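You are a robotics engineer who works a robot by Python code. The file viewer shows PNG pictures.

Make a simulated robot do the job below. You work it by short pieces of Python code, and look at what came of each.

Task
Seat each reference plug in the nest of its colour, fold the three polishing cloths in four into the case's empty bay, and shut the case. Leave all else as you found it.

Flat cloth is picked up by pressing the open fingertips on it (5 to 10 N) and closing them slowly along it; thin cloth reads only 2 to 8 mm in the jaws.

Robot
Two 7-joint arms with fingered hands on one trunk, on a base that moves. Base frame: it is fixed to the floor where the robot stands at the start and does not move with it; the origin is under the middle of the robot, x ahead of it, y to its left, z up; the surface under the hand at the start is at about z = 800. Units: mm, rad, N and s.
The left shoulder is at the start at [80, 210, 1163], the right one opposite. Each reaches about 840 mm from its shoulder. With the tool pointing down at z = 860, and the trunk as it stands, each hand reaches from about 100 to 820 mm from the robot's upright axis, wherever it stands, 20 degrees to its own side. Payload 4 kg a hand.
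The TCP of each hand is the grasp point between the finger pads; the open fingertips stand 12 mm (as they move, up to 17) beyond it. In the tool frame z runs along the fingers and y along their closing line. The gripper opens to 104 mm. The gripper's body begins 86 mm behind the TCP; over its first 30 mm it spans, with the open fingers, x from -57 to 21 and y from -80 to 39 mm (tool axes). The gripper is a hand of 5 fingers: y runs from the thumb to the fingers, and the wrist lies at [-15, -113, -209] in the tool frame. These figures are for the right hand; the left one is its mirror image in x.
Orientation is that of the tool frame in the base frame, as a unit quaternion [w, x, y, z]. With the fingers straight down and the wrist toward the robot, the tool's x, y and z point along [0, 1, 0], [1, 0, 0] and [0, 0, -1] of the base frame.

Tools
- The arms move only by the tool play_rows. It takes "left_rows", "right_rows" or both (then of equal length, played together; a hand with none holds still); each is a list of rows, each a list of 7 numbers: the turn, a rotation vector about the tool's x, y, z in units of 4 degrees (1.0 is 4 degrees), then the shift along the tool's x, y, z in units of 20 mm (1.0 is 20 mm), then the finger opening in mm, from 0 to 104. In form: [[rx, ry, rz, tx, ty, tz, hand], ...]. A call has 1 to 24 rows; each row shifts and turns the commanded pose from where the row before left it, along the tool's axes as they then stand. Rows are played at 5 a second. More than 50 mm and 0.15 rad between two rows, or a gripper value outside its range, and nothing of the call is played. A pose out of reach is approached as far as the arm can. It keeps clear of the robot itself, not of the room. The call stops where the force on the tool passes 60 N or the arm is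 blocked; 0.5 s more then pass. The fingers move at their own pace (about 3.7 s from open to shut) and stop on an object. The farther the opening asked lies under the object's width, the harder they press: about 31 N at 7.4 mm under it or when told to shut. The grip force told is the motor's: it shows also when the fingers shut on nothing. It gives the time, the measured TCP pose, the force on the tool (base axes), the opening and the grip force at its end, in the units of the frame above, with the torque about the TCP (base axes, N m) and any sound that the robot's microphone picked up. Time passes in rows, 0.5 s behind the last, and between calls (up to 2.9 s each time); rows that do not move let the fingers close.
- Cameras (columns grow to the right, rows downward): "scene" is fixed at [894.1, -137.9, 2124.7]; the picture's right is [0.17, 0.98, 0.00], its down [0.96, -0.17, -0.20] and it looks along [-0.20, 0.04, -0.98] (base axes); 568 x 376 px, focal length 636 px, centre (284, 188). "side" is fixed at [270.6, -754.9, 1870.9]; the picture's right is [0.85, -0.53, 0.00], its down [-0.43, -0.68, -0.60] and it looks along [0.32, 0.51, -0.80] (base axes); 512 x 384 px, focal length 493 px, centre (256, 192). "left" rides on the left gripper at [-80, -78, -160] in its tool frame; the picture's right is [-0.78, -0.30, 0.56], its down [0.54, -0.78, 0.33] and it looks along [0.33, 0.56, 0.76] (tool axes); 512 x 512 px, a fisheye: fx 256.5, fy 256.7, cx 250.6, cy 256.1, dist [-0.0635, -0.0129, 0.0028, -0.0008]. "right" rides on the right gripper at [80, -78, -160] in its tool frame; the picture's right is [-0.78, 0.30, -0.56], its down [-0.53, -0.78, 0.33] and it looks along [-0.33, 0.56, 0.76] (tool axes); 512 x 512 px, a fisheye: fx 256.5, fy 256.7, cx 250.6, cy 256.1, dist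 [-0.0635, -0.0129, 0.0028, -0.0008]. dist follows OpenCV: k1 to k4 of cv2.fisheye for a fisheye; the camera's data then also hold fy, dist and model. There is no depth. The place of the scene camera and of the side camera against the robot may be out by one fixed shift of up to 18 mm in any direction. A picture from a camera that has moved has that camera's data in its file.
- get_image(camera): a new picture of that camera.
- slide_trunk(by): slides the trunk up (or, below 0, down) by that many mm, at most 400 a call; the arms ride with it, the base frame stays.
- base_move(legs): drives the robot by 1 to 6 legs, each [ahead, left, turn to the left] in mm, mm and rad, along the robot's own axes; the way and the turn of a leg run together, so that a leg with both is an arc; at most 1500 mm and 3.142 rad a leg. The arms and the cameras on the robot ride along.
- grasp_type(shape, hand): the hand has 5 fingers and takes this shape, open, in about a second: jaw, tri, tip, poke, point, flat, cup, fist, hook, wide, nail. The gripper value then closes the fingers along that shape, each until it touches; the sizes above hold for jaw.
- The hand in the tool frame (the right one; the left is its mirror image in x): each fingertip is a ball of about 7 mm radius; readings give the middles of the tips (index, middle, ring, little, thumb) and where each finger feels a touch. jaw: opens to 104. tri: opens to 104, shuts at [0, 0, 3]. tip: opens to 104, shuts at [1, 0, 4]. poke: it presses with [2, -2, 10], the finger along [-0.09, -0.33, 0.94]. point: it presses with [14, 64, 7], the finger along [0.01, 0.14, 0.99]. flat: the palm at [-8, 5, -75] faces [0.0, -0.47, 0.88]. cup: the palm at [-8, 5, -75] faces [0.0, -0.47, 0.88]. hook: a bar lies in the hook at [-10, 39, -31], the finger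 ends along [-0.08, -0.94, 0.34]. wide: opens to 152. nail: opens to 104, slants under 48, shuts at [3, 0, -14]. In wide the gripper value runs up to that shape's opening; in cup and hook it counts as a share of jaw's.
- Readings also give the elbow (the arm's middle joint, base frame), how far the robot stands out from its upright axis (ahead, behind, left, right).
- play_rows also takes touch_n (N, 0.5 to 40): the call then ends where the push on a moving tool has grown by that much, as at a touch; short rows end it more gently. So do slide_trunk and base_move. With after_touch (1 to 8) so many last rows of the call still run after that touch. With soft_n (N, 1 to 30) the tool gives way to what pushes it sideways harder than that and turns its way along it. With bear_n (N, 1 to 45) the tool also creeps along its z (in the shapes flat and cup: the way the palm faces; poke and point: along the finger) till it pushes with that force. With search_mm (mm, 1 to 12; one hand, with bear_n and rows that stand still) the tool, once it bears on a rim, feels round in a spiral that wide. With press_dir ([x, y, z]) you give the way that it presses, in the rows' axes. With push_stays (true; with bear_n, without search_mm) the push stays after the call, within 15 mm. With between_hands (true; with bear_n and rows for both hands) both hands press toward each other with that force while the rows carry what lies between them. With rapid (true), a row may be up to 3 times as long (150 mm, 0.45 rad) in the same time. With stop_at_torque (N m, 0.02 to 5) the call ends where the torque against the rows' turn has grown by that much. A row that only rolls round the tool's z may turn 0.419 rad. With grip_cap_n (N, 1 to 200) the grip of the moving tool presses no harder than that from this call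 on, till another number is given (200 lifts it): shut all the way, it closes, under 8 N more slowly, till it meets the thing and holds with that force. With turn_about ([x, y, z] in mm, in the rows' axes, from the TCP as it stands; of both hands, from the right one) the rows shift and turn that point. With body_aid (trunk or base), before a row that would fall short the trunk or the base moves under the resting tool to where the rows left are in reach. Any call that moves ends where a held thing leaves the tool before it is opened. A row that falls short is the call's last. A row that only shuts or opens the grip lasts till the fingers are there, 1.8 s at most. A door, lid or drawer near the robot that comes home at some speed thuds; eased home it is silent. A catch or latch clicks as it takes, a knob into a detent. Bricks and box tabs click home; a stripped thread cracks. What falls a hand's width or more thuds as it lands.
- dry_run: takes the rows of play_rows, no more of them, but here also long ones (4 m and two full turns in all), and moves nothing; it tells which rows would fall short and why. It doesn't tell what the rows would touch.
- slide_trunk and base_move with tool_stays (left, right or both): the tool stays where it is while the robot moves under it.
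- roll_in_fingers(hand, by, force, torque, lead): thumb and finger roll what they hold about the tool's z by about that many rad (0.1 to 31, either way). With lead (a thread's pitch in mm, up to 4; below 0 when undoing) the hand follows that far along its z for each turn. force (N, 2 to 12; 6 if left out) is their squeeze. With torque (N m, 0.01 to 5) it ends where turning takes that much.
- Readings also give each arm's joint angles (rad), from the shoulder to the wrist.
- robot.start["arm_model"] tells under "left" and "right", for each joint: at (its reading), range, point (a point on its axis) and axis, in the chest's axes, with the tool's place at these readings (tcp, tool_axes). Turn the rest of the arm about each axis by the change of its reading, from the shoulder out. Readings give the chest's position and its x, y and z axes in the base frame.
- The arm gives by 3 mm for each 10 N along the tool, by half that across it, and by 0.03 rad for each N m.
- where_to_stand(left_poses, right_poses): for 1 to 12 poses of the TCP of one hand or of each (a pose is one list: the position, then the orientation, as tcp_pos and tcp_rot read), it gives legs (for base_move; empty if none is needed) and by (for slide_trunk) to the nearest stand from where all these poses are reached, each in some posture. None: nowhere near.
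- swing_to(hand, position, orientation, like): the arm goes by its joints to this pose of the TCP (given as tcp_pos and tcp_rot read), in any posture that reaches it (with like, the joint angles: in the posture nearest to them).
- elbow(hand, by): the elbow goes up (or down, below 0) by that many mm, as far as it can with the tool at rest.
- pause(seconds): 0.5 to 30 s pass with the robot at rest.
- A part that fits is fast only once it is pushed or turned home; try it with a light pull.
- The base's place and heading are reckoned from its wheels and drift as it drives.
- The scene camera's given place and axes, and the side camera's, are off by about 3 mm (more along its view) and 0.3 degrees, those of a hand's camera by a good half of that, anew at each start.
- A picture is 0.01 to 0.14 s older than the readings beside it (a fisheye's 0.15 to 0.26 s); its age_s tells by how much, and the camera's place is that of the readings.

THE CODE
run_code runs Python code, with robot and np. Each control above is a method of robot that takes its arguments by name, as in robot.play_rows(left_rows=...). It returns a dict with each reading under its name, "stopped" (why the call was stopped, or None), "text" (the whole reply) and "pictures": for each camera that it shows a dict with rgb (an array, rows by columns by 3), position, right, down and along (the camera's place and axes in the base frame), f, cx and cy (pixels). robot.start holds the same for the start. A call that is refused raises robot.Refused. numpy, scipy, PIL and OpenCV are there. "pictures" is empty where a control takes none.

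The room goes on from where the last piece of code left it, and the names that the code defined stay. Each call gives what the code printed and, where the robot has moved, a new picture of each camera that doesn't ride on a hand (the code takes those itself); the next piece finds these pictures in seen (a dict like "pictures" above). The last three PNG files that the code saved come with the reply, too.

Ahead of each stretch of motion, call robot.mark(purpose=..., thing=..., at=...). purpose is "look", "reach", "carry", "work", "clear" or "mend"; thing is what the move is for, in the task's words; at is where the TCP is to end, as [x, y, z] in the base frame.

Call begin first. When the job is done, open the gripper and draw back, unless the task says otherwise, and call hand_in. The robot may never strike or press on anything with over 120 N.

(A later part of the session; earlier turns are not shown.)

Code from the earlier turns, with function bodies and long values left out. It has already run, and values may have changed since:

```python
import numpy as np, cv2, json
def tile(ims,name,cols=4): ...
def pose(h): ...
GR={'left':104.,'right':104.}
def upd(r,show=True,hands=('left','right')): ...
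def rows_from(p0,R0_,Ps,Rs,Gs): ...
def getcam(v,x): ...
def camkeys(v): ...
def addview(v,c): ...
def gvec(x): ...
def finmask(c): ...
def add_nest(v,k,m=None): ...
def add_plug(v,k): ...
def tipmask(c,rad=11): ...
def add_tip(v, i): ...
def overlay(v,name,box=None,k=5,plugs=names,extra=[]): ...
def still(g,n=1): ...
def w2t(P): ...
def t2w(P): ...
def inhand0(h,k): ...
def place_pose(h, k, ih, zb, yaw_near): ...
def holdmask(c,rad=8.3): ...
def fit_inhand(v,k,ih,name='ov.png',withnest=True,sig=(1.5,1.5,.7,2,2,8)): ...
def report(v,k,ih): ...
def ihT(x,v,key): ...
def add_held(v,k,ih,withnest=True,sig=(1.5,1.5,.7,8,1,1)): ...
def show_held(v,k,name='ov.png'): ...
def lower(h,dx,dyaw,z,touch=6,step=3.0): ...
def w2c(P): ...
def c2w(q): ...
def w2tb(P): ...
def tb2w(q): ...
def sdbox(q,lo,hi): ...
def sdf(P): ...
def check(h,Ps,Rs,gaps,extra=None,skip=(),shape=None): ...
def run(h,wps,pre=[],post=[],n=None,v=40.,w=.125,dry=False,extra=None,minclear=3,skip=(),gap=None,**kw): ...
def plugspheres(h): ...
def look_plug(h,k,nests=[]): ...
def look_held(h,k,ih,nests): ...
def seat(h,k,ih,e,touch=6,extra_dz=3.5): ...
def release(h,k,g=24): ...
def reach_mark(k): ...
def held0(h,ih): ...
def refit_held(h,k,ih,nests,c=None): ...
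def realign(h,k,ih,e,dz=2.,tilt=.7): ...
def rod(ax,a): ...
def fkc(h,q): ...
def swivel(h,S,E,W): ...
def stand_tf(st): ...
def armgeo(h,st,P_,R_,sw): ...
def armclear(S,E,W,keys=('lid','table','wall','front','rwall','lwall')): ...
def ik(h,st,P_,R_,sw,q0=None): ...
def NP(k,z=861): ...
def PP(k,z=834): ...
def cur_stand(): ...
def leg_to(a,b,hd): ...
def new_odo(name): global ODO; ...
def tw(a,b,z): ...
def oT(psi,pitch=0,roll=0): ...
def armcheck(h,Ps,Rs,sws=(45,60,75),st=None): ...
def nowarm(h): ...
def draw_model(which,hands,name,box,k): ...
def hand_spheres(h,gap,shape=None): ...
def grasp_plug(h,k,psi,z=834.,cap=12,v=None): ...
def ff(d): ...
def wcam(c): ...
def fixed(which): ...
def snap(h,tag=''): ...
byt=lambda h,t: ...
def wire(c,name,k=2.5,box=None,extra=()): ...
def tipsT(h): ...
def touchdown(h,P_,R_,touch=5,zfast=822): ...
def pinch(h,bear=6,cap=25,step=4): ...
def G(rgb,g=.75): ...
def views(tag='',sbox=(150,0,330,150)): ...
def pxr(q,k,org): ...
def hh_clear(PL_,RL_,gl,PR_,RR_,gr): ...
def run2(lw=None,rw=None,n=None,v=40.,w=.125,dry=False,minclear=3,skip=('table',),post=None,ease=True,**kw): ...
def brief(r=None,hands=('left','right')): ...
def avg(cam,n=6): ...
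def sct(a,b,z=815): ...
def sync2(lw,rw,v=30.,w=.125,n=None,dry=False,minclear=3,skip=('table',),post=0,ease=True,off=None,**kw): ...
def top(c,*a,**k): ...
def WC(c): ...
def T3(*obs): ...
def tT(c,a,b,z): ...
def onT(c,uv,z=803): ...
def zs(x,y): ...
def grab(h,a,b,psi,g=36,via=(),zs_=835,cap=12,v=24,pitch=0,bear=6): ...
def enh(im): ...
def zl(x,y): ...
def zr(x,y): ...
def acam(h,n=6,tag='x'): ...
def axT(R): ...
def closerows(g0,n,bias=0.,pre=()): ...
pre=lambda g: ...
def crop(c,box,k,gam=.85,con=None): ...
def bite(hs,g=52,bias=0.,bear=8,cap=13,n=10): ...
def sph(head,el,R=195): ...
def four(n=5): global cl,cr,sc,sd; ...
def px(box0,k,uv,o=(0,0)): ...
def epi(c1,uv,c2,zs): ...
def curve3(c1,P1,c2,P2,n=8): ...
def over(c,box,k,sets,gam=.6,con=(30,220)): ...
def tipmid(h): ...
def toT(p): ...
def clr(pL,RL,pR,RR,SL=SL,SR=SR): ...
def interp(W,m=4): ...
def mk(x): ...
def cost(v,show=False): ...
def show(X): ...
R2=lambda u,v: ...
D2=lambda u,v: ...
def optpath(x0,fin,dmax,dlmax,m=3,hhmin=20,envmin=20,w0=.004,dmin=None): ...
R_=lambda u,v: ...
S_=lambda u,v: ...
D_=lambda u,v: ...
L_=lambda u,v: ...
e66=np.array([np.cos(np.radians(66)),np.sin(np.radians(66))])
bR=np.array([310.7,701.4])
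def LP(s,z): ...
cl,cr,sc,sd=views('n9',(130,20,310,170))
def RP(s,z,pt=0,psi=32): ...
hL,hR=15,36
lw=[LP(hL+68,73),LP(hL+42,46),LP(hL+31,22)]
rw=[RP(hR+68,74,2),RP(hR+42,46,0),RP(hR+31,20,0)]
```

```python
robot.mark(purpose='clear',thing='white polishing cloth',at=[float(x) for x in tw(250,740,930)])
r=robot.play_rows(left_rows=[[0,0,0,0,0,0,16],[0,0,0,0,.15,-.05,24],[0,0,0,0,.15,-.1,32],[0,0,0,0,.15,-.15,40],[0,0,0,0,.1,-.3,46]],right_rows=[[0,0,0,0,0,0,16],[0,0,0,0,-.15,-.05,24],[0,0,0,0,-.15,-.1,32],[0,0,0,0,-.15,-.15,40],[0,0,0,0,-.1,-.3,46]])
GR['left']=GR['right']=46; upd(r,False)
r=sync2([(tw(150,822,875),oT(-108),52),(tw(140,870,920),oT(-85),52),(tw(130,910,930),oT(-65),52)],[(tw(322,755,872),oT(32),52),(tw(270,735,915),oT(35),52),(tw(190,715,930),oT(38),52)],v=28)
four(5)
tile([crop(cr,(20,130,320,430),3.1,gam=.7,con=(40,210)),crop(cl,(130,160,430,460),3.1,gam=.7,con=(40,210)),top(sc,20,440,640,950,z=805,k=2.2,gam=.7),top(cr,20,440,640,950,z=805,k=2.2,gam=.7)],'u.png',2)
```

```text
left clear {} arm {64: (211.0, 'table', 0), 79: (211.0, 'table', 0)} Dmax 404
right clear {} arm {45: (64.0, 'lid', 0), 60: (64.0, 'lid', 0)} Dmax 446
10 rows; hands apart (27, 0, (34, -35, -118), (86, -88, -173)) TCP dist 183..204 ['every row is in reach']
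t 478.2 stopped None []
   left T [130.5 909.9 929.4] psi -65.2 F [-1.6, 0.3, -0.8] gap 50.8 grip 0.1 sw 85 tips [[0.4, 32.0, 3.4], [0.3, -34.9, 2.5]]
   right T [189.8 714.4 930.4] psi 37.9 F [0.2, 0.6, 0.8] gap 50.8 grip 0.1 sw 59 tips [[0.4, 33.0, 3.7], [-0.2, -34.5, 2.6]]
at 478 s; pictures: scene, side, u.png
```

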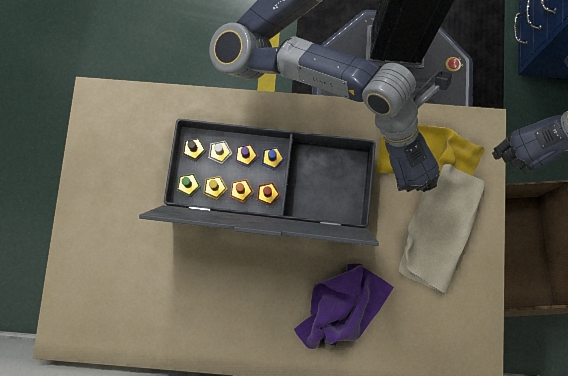

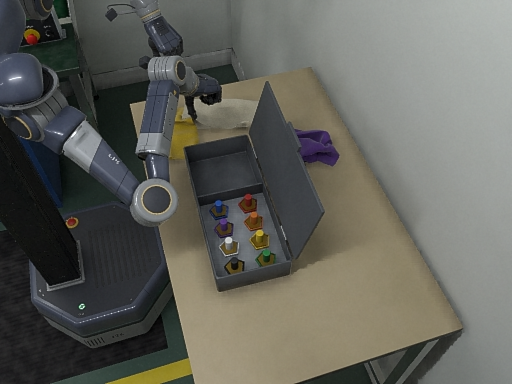

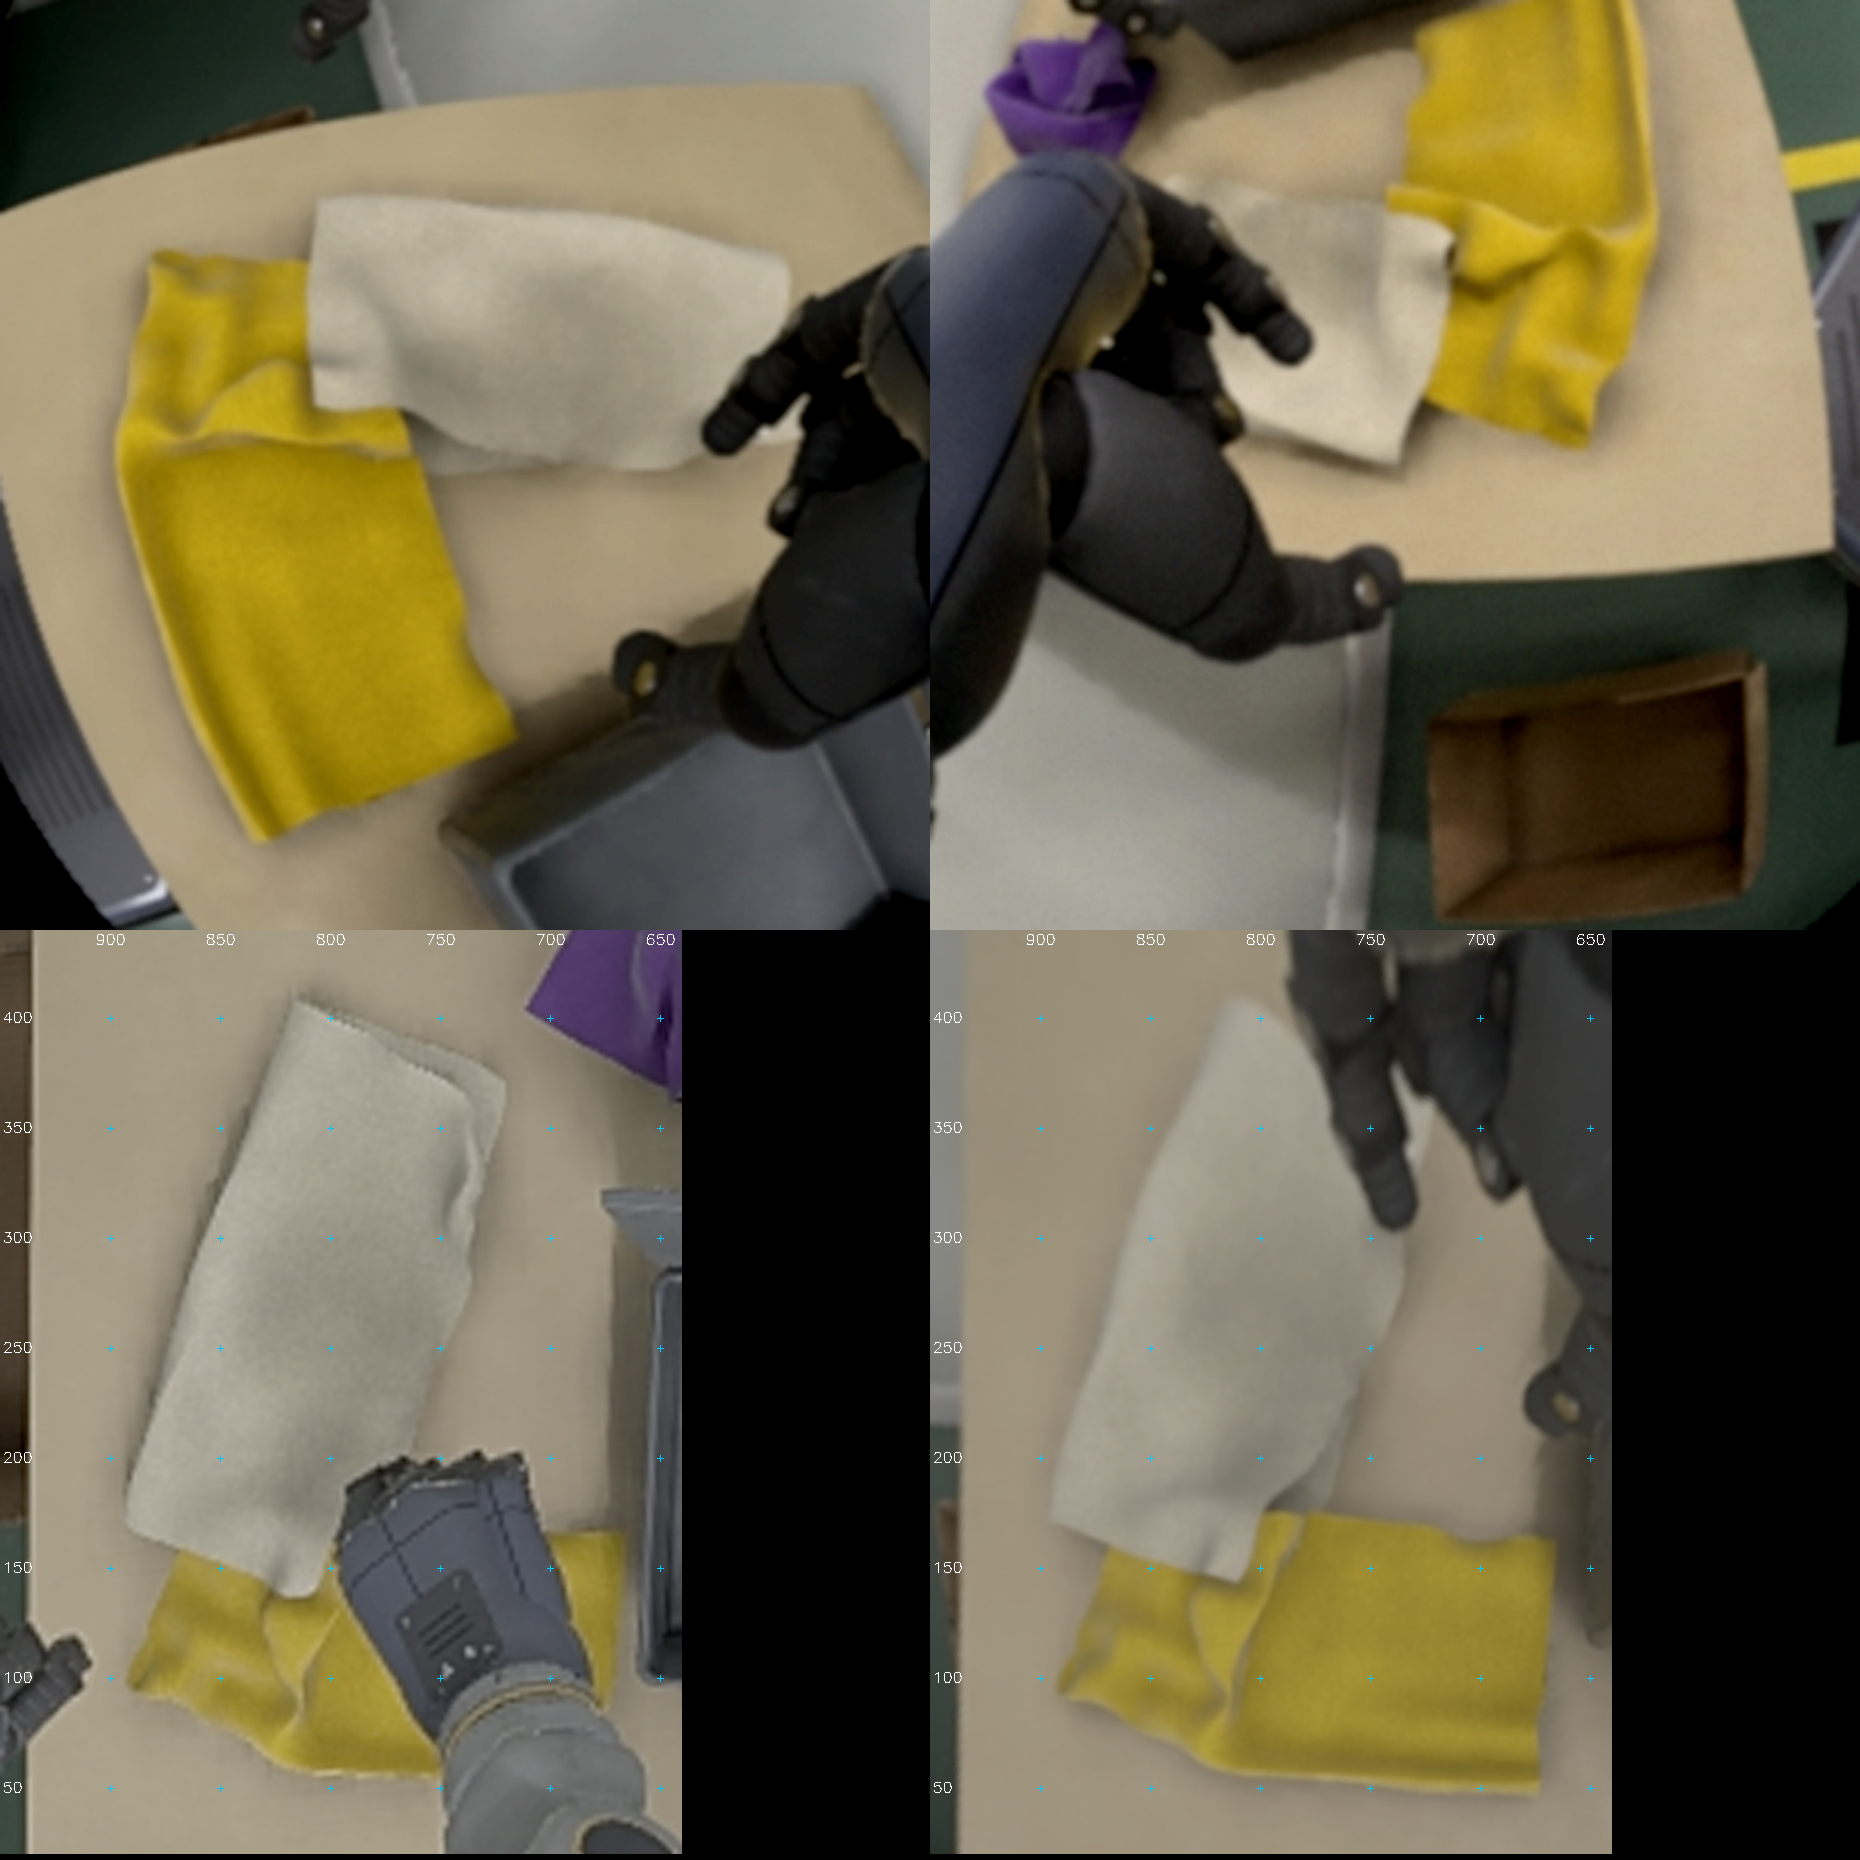

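```python
tile([top(cl,40,200,740,920,z=810,k=5,gam=.7,grid=20),top(cr,40,200,740,920,z=810,k=5,gam=.7,grid=20)],'u.png',2)
R_=lambda u,v:px((20,130),3.1,(u,v)); L_=lambda u,v:px((130,160),3.1,(u,v),(930,0))
print('W1',T3((cr,R_(315,405)),(cl,L_(1452,232))),'spine end',T3((cr,R_(152,255)),(cl,L_(1590,445))),'crest',T3((cr,R_(408,457)),(cl,L_(1390,187))),'wfold',T3((cr,R_(318,200)),(cl,L_(1398,462))))
```

```text
W1 (array([140.1, 804.5, 827.7]), array([ 0.9, -0.6,  1.1, -0.3])) spine end (array([ 94.2, 890.8, 806.8]), array([ 0.9, -0.4,  0.8, -0.2])) crest (array([167. , 776.4, 827.3]), array([ 1.6, -1.1,  2.2, -0.6])) wfold (array([170.5, 891.7, 813.3]), array([ 0.8, -0.5,  0.9, -0.2]))
at 478 s; pictures: u.png
```

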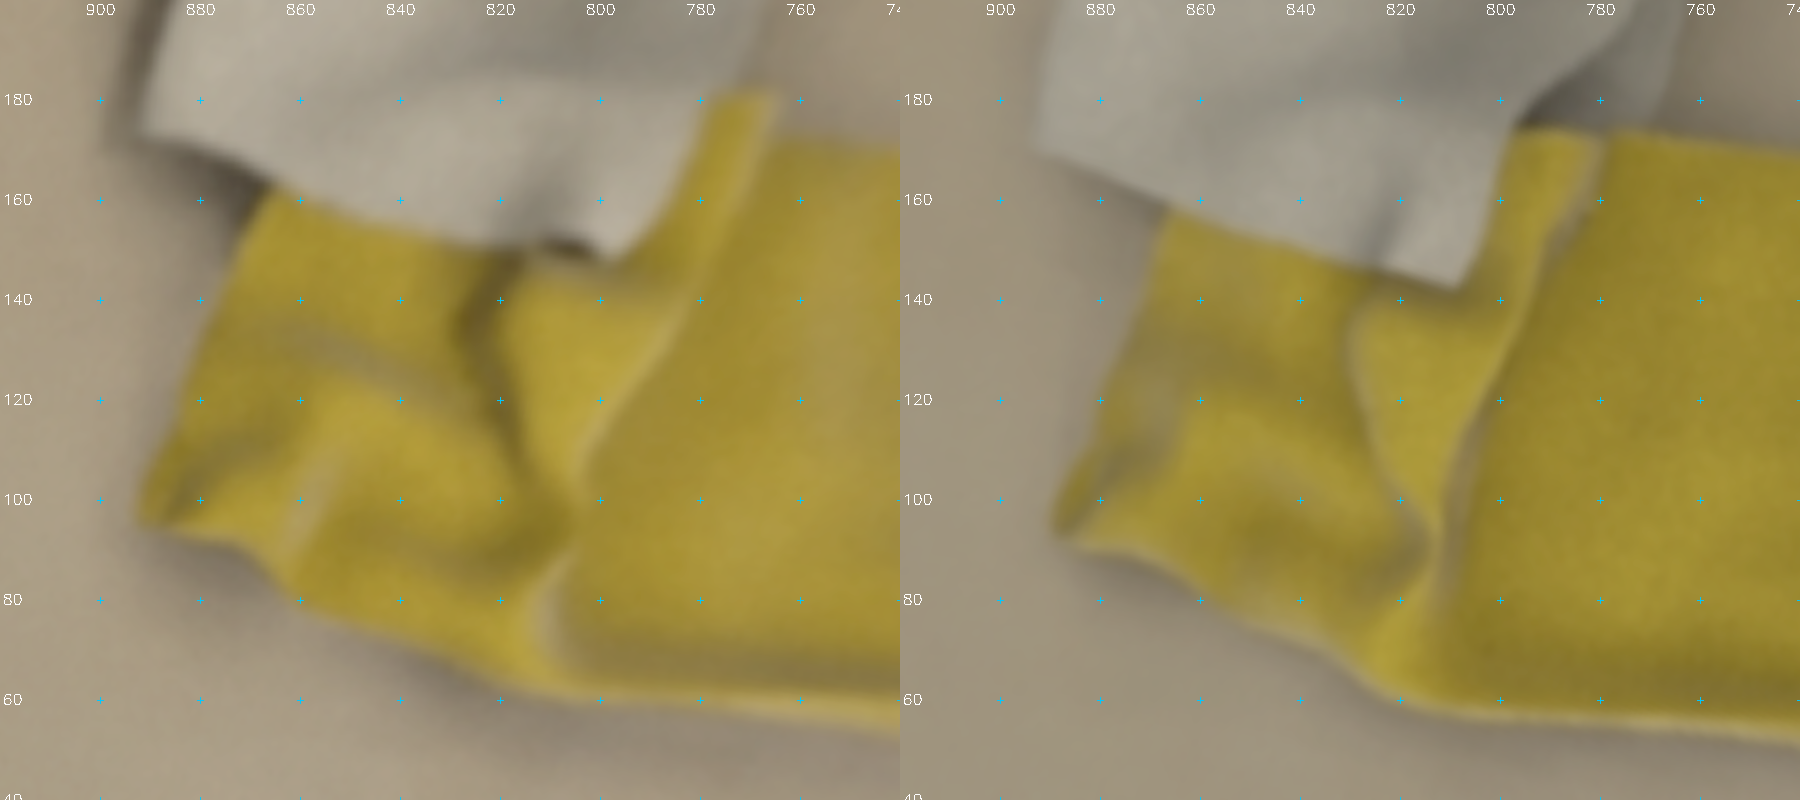

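```python
robot.mark(purpose='mend',thing='yellow polishing cloth (smooth out the pleat)',at=[float(x) for x in tw(107,892,813)])
r=run2(lw=[(tw(124,872,865),oT(-28),24),(tw(124,866,821),oT(-22),24)],v=22)
p0,R0_=pose('left'); z0=toT(p0)[2]
Ps=[tw(124+(107-124)*t,866+(893-866)*t,z0) for t in np.linspace(0,1,8)[1:]]; Rs=[oT(-22+18*t) for t in np.linspace(0,1,8)[1:]]
rows=[[0,0,0,0,0,.12,24],[0,0,0,0,0,.1,24]]+still(24,2)+[list(x) for x in rows_from(p0,R0_,Ps,Rs,[24]*7)]+still(24,1)
r=robot.play_rows(left_rows=rows,bear_n=5); upd(r,False); brief(r,['left'])
four(4)
tile([crop(cr,(20,130,320,430),3.1,gam=.7,con=(40,210)),top(cr,20,300,640,950,z=808,k=3,gam=.7)],'u.png',2)
```

```text
left clear {} arm {70: (182.0, 'table', 9), 85: (182.0, 'table', 9)} Dmax 271
10 rows; hands apart (89, 6, (-86, -88, -173), (86, -88, -173)) ['every row is in reach']
t 480.5 stopped None []
   left T [124.  865.5 821. ] psi -21.6 F [0.4, 2.6, -0.3] gap 25.2 grip 0.0 sw 72 tips [[-0.1, 19.2, 4.1], [0.1, -20.0, 3.2]]
t 483.4 stopped None []
   left T [107.7 892.  813.3] psi -4.2 F [1.0, 0.0, 6.5] gap 23.8 grip 0.0 sw 62 tips [[-0.2, 18.3, 4.6], [0.1, -20.0, 3.2]]
at 483 s; pictures: scene, side, u.png
```

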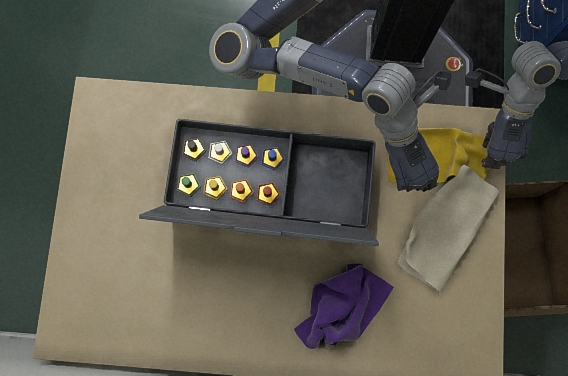

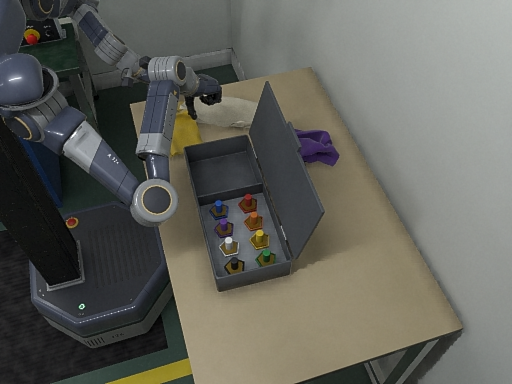

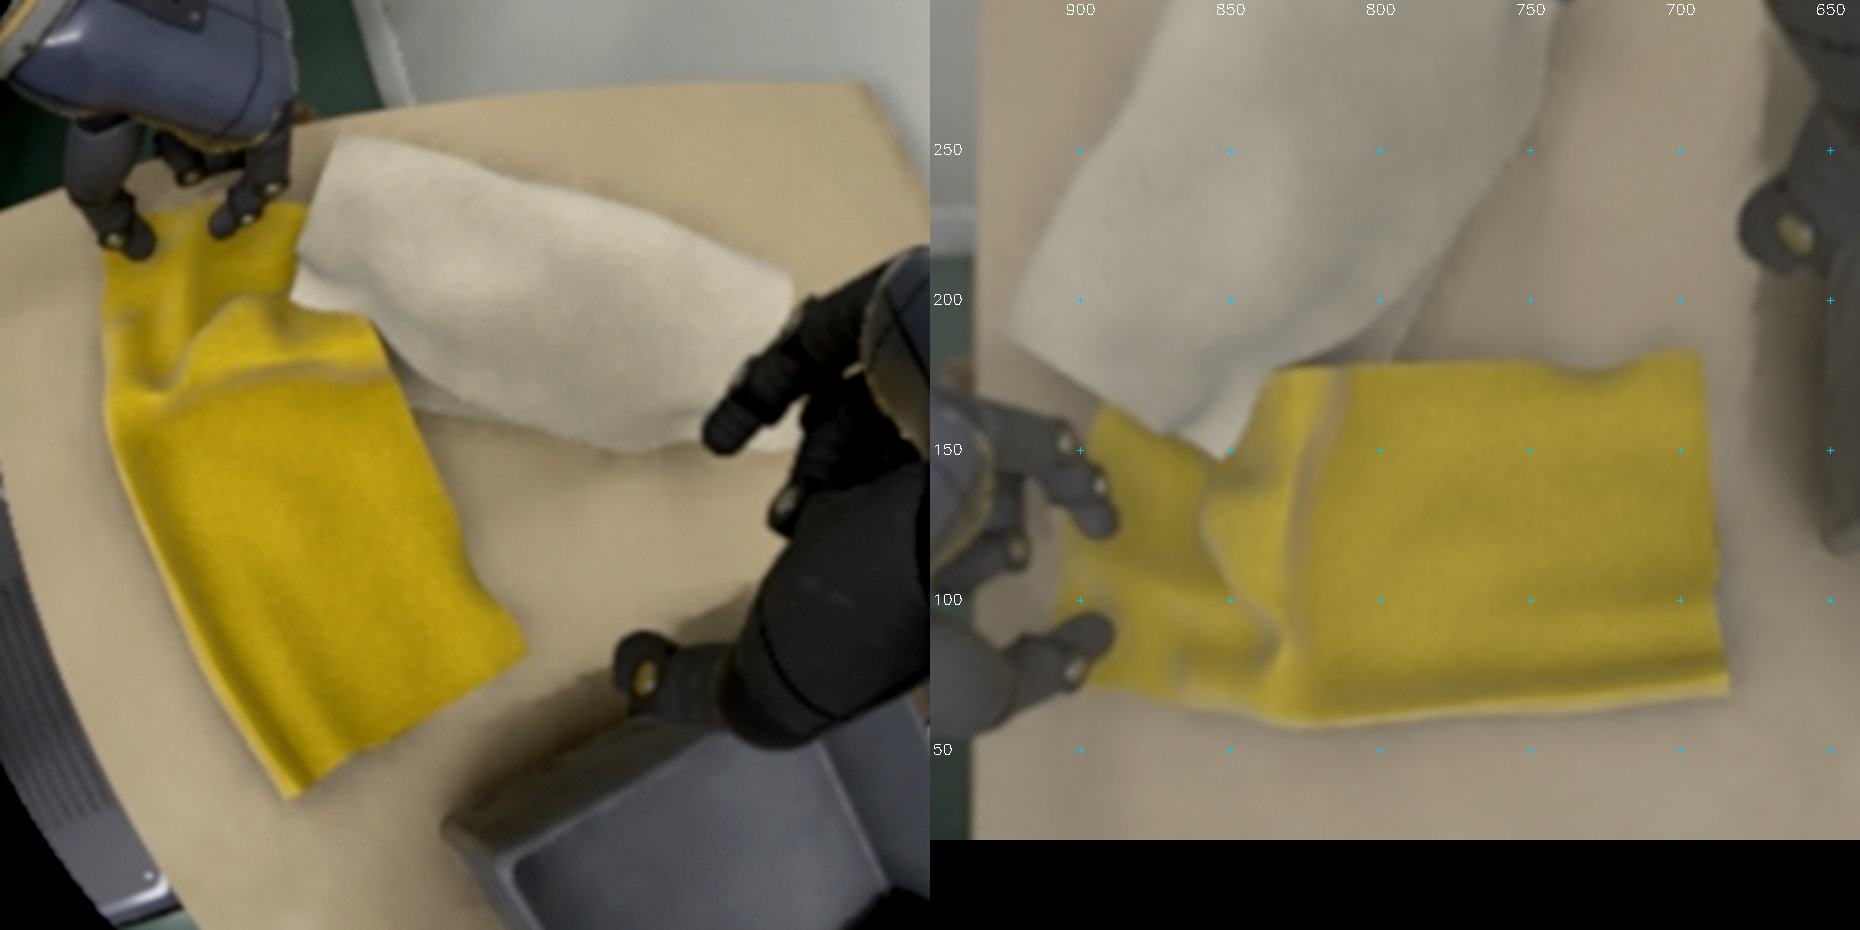

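```python
robot.mark(purpose='reach',thing='white polishing cloth (middle line)',at=[float(x) for x in tw(275,815,815)])
r=run2(lw=[(tw(108,894,850),oT(-5),40),(tw(150,915,900),oT(-18,0,-12),52),(tw(190,915,915),oT(-25,0,-18),52)],v=26)
four(5)
tile([top(sc,20,440,640,950,z=806,k=2.2,gam=.7),top(cl,20,440,640,950,z=806,k=2.2,gam=.7),top(cr,20,440,640,950,z=806,k=2.2,gam=.7)][:2],'u.png',2)
tile([crop(cl,(130,160,430,460),3.1,gam=.7,con=(40,210)),top(cr,20,440,640,950,z=806,k=2.2,gam=.7)],'t.png',2)
```

```text
left clear {} arm {47: (179.0, 'table', 0), 62: (183.0, 'table', 0)} Dmax 306
8 rows; hands apart (81, 2, (-86, -88, -173), (86, -88, -173)) ['every row is in reach']
t 485.5 stopped None []
   left T [190.  915.7 913. ] psi -25.0 F [-0.6, 2.1, 0.0] gap 49.7 grip 0.1 sw 72 tips [[-0.5, 33.0, 4.4], [0.2, -34.7, 2.7]]
at 485 s; pictures: scene, side, u.png, t.png
```

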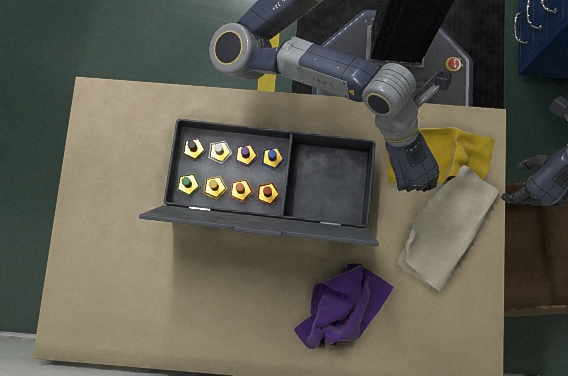

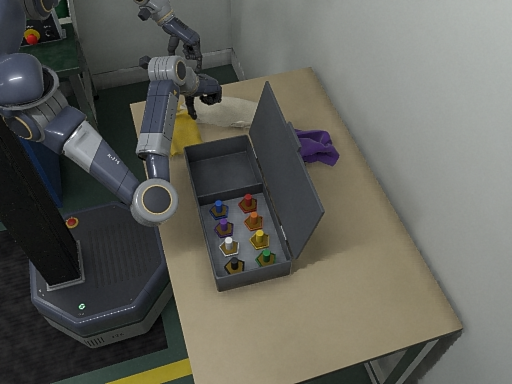

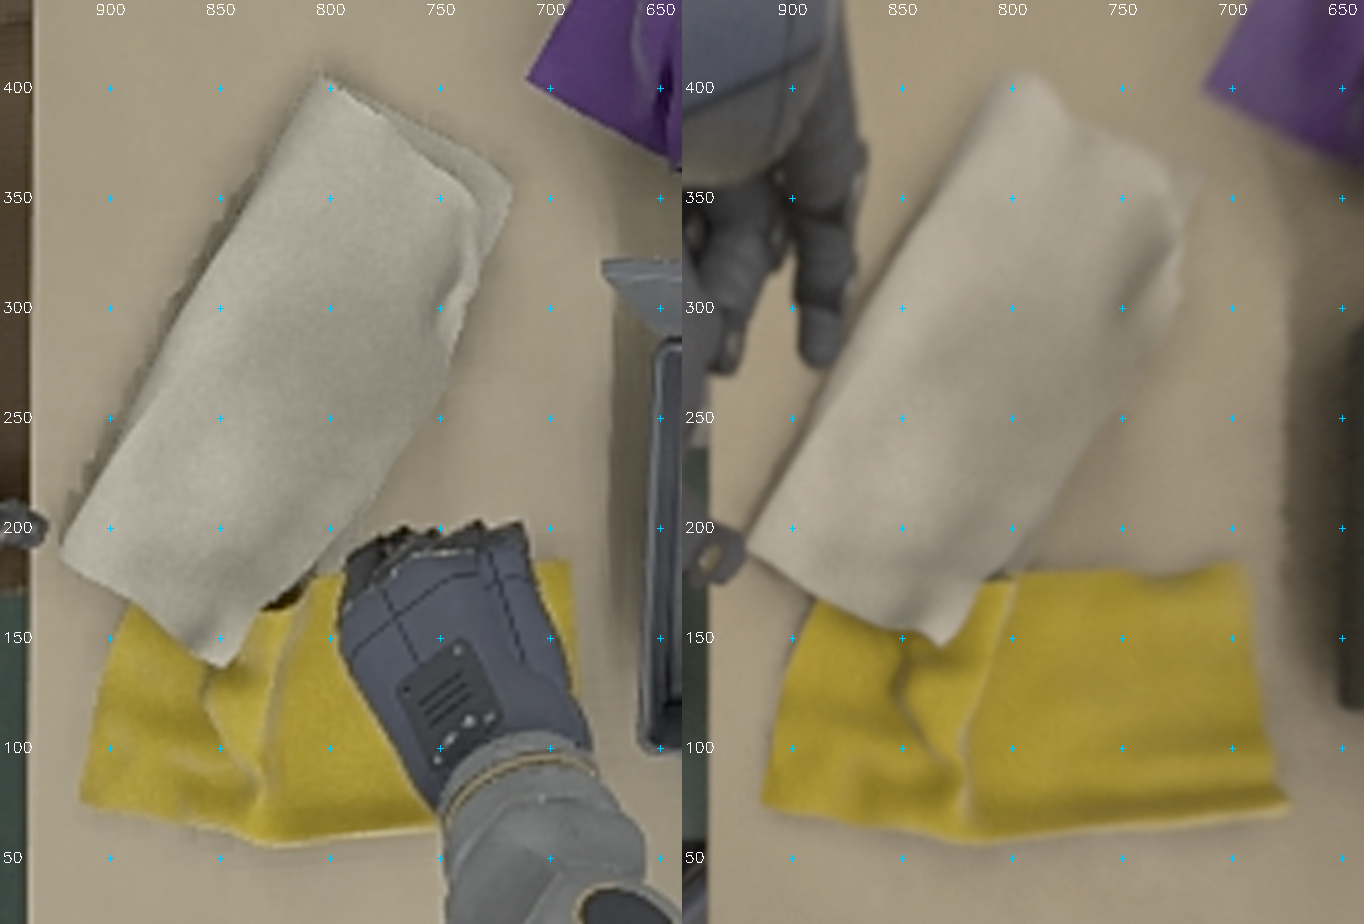

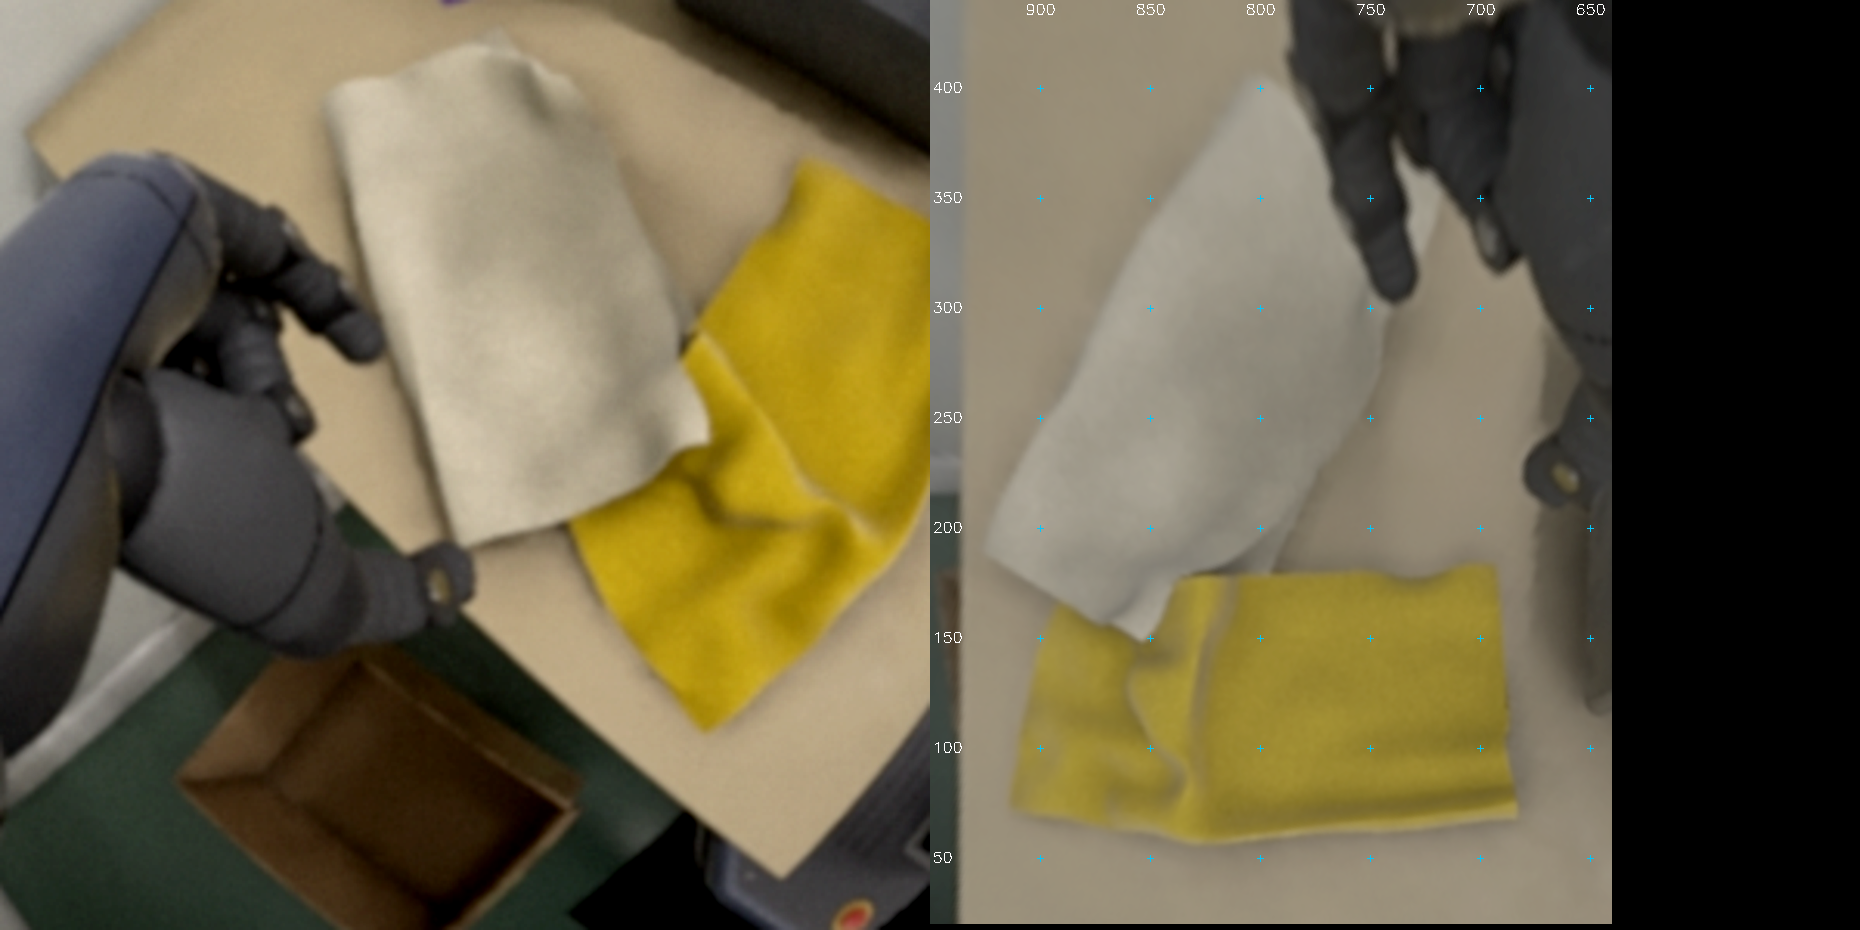

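```python
def clr2(L,R,gl=8,gr=8,show=True):
    pL,RL=tw(*L[:3]),oT(*L[3:]); pR,RR=tw(*R[:3]),oT(*R[3:])
    hh=hh_clear([pL],[RL],[gl],[pR],[RR],[gr]); cL=check('left',[pL],[RL],[gl],skip=('table',)); cR=check('right',[pR],[RR],[gr],skip=('table',))
    print('hh',hh[0],hh[2:],'L',{k:v[0] for k,v in cL.items()},'R',{k:v[0] for k,v in cR.items()})
for ro in (-10,-15,-20): clr2((286,811,812,-29,0,ro),(112,800,812,93,0,0),52,52)
print('lift'); 
clr2((215,842,905,-25,0,-20),(112,820,812,93,15,0))
clr2((195,860,1030,-15,0,-15),(112,820,925,90,15,0))
print('bay')
clr2((262,675,1030,-8,10,-10),(178,622,925,90,15,0))
clr2((262,630,985,-4,10,-10),(178,565,875,90,20,0))
for b_,z_ in((508,832),(515,840),(515,850),(525,840)): clr2((262,585,945,0,10,-10),(178,b_,z_,90,22,0))
for a_,z_ in((148,850),(155,845),(150,860)): clr2((a_,580,z_,0,25,0),(100,400,1000,90,22,0))
print(np.round(hand_spheres('right',8)[[0,1,2,3,13,14,15,16,17]]))
```

```text
hh 29 ((-86, -88, -173), (-15, -62, -142)) L {} R {}
hh 46 ((-86, -88, -173), (-15, -62, -142)) L {} R {}
hh 62 ((-86, -88, -173), (-15, -62, -142)) L {} R {}
lift
hh 32 ((0, -11, 3), (-42, 24, -76)) L {} R {}
hh 30 ((0, -11, 3), (-42, 24, -76)) L {} R {}
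bay
hh 40 ((0, -11, 3), (-42, 24, -76)) L {} R {}
hh 56 ((0, -11, 3), (-42, 24, -76)) L {} R {}
hh 70 ((0, -11, 3), (-42, 24, -76)) L {'lid': 28.2} R {'div': -6.6}
hh 61 ((0, -11, 3), (-42, 24, -76)) L {'lid': 28.2} R {'div': -8.7}
hh 58 ((0, -23, -12), (-42, 24, -76)) L {'lid': 28.2} R {'div': -8.7}
hh 52 ((0, -11, 3), (-42, 24, -76)) L {'lid': 28.2} R {'div': -12.3}
hh 102 ((-86, -88, -173), (3, 11, 4)) L {'front': -6.3, 'lwall': 20.1} R {}
hh 98 ((-86, -88, -173), (3, 11, 4)) L {'front': -7.4, 'lwall': 16.6} R {}
hh 98 ((-86, -88, -173), (3, 11, 4)) L {'front': -4.3, 'lwall': 27.7} R {}
[[  3.  11.   4.   7.]
 [  3.  21. -10.   8.]
 [  3.  27. -28.   9.]
 [  3.  28. -52.  10.]
 [  0. -11.   3.   8.]
 [  0. -23. -12.   9.]
 [  0. -37. -30.  12.]
 [  0. -37. -55.  15.]
 [  0. -50. -85.  22.]]
at 485 s; pictures: none, as the robot has not moved
```

```python
import inspect
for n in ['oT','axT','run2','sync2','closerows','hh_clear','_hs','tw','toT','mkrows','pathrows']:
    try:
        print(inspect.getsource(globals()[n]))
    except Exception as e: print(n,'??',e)
four(4)
tile([crop(sc,(0,0,568,376),1.7),crop(sd,(0,0,512,384),1.7),crop(cl,(0,0,512,512),1.4),crop(cr,(0,0,512,512),1.4)],'all.png',2)
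top(sc,0,600,400,960,k=2.0,grid=50).save('top.png')
brief()
```

```text
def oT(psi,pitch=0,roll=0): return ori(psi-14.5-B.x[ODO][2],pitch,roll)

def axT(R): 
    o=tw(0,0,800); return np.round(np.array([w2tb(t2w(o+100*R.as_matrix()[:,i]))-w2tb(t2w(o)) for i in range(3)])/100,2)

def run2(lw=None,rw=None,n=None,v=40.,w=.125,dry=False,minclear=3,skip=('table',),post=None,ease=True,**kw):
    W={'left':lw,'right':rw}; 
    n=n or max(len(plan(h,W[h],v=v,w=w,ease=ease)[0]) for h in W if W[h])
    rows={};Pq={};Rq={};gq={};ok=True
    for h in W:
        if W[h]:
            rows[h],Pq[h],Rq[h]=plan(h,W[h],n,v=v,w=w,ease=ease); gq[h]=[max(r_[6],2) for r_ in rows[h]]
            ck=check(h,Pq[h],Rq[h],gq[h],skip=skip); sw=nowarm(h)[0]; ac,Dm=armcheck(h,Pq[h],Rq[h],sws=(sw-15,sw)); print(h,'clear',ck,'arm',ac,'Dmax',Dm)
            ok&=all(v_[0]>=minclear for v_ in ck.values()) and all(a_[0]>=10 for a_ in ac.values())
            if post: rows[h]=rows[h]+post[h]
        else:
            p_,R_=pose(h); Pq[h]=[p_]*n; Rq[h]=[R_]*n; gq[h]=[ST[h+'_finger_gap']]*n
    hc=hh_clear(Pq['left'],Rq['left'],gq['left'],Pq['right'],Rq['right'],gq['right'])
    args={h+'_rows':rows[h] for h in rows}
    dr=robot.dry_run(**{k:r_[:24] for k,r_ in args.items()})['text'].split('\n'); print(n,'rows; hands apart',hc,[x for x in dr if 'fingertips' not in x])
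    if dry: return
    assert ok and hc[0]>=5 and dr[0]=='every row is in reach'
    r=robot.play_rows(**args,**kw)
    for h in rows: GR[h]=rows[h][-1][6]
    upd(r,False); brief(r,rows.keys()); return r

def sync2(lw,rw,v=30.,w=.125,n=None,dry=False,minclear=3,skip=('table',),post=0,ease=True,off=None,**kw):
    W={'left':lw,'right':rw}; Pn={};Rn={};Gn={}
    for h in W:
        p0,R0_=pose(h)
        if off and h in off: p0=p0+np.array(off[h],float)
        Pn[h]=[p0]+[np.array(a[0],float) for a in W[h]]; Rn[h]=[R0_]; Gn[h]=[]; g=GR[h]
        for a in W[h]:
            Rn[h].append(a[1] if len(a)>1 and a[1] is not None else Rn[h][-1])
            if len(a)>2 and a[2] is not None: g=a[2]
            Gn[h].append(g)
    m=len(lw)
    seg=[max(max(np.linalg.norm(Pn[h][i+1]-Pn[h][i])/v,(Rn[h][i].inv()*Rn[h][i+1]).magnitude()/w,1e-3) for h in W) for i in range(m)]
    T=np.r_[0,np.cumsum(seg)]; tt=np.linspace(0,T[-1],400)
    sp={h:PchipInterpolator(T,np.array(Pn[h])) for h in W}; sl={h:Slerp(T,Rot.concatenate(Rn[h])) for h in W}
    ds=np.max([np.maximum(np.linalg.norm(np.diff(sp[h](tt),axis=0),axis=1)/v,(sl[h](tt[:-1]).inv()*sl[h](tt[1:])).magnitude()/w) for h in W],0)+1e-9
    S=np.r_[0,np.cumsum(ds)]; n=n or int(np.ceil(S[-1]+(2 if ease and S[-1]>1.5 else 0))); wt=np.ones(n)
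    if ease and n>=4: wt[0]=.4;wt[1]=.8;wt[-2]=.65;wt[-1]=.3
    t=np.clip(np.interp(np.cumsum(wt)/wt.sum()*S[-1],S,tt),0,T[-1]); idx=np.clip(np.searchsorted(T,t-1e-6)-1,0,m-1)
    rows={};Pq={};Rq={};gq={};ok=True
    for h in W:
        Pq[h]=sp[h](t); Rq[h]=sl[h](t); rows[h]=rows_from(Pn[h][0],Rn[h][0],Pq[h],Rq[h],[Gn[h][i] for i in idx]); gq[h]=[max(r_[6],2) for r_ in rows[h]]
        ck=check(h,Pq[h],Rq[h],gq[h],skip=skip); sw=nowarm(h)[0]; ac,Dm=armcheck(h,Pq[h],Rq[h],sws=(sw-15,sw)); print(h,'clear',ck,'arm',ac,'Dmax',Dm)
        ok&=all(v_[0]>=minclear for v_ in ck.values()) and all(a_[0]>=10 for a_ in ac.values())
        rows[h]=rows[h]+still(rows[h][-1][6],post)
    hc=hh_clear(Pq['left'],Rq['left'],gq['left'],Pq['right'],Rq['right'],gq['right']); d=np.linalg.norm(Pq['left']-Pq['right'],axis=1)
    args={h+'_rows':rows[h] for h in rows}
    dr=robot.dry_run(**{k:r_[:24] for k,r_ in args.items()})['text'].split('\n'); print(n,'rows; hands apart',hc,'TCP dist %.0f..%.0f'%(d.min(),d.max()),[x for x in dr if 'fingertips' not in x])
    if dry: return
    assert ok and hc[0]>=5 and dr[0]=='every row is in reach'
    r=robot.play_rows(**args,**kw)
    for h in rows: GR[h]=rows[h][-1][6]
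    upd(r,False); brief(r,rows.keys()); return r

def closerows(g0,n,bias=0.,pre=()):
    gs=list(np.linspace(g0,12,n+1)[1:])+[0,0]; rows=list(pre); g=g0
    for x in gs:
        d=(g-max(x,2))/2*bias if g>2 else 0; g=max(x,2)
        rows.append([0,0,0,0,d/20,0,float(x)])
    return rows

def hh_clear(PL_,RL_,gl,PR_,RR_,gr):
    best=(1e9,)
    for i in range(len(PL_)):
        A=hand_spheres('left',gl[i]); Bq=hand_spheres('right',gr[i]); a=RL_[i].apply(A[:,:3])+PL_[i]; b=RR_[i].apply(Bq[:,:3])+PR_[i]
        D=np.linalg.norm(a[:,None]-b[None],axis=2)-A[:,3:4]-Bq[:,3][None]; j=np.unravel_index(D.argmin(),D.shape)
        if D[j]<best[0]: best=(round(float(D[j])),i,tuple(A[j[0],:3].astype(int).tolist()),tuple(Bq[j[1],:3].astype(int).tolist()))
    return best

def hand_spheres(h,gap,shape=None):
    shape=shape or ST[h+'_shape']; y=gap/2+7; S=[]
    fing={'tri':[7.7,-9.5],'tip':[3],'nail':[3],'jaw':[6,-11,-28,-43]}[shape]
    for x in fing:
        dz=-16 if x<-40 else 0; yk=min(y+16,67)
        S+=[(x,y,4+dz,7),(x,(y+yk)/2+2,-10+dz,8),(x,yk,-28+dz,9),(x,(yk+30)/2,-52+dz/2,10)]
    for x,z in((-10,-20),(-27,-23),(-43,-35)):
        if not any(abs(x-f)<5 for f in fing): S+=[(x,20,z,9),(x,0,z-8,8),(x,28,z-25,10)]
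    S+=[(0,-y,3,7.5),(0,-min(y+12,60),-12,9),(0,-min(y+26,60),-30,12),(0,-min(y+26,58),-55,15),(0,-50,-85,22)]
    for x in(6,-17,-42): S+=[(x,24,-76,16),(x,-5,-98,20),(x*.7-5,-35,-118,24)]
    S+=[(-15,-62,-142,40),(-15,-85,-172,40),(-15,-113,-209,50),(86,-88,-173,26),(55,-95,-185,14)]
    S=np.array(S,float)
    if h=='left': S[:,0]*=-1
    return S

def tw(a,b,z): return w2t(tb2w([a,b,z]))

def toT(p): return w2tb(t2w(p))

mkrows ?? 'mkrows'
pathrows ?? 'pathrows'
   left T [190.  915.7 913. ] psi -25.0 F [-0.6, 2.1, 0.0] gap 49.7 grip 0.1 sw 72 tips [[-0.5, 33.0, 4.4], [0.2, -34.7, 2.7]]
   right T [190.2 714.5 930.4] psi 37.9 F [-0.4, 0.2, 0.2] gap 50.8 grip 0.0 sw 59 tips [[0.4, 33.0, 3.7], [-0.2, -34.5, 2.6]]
at 485 s; pictures: all.png, top.png
```

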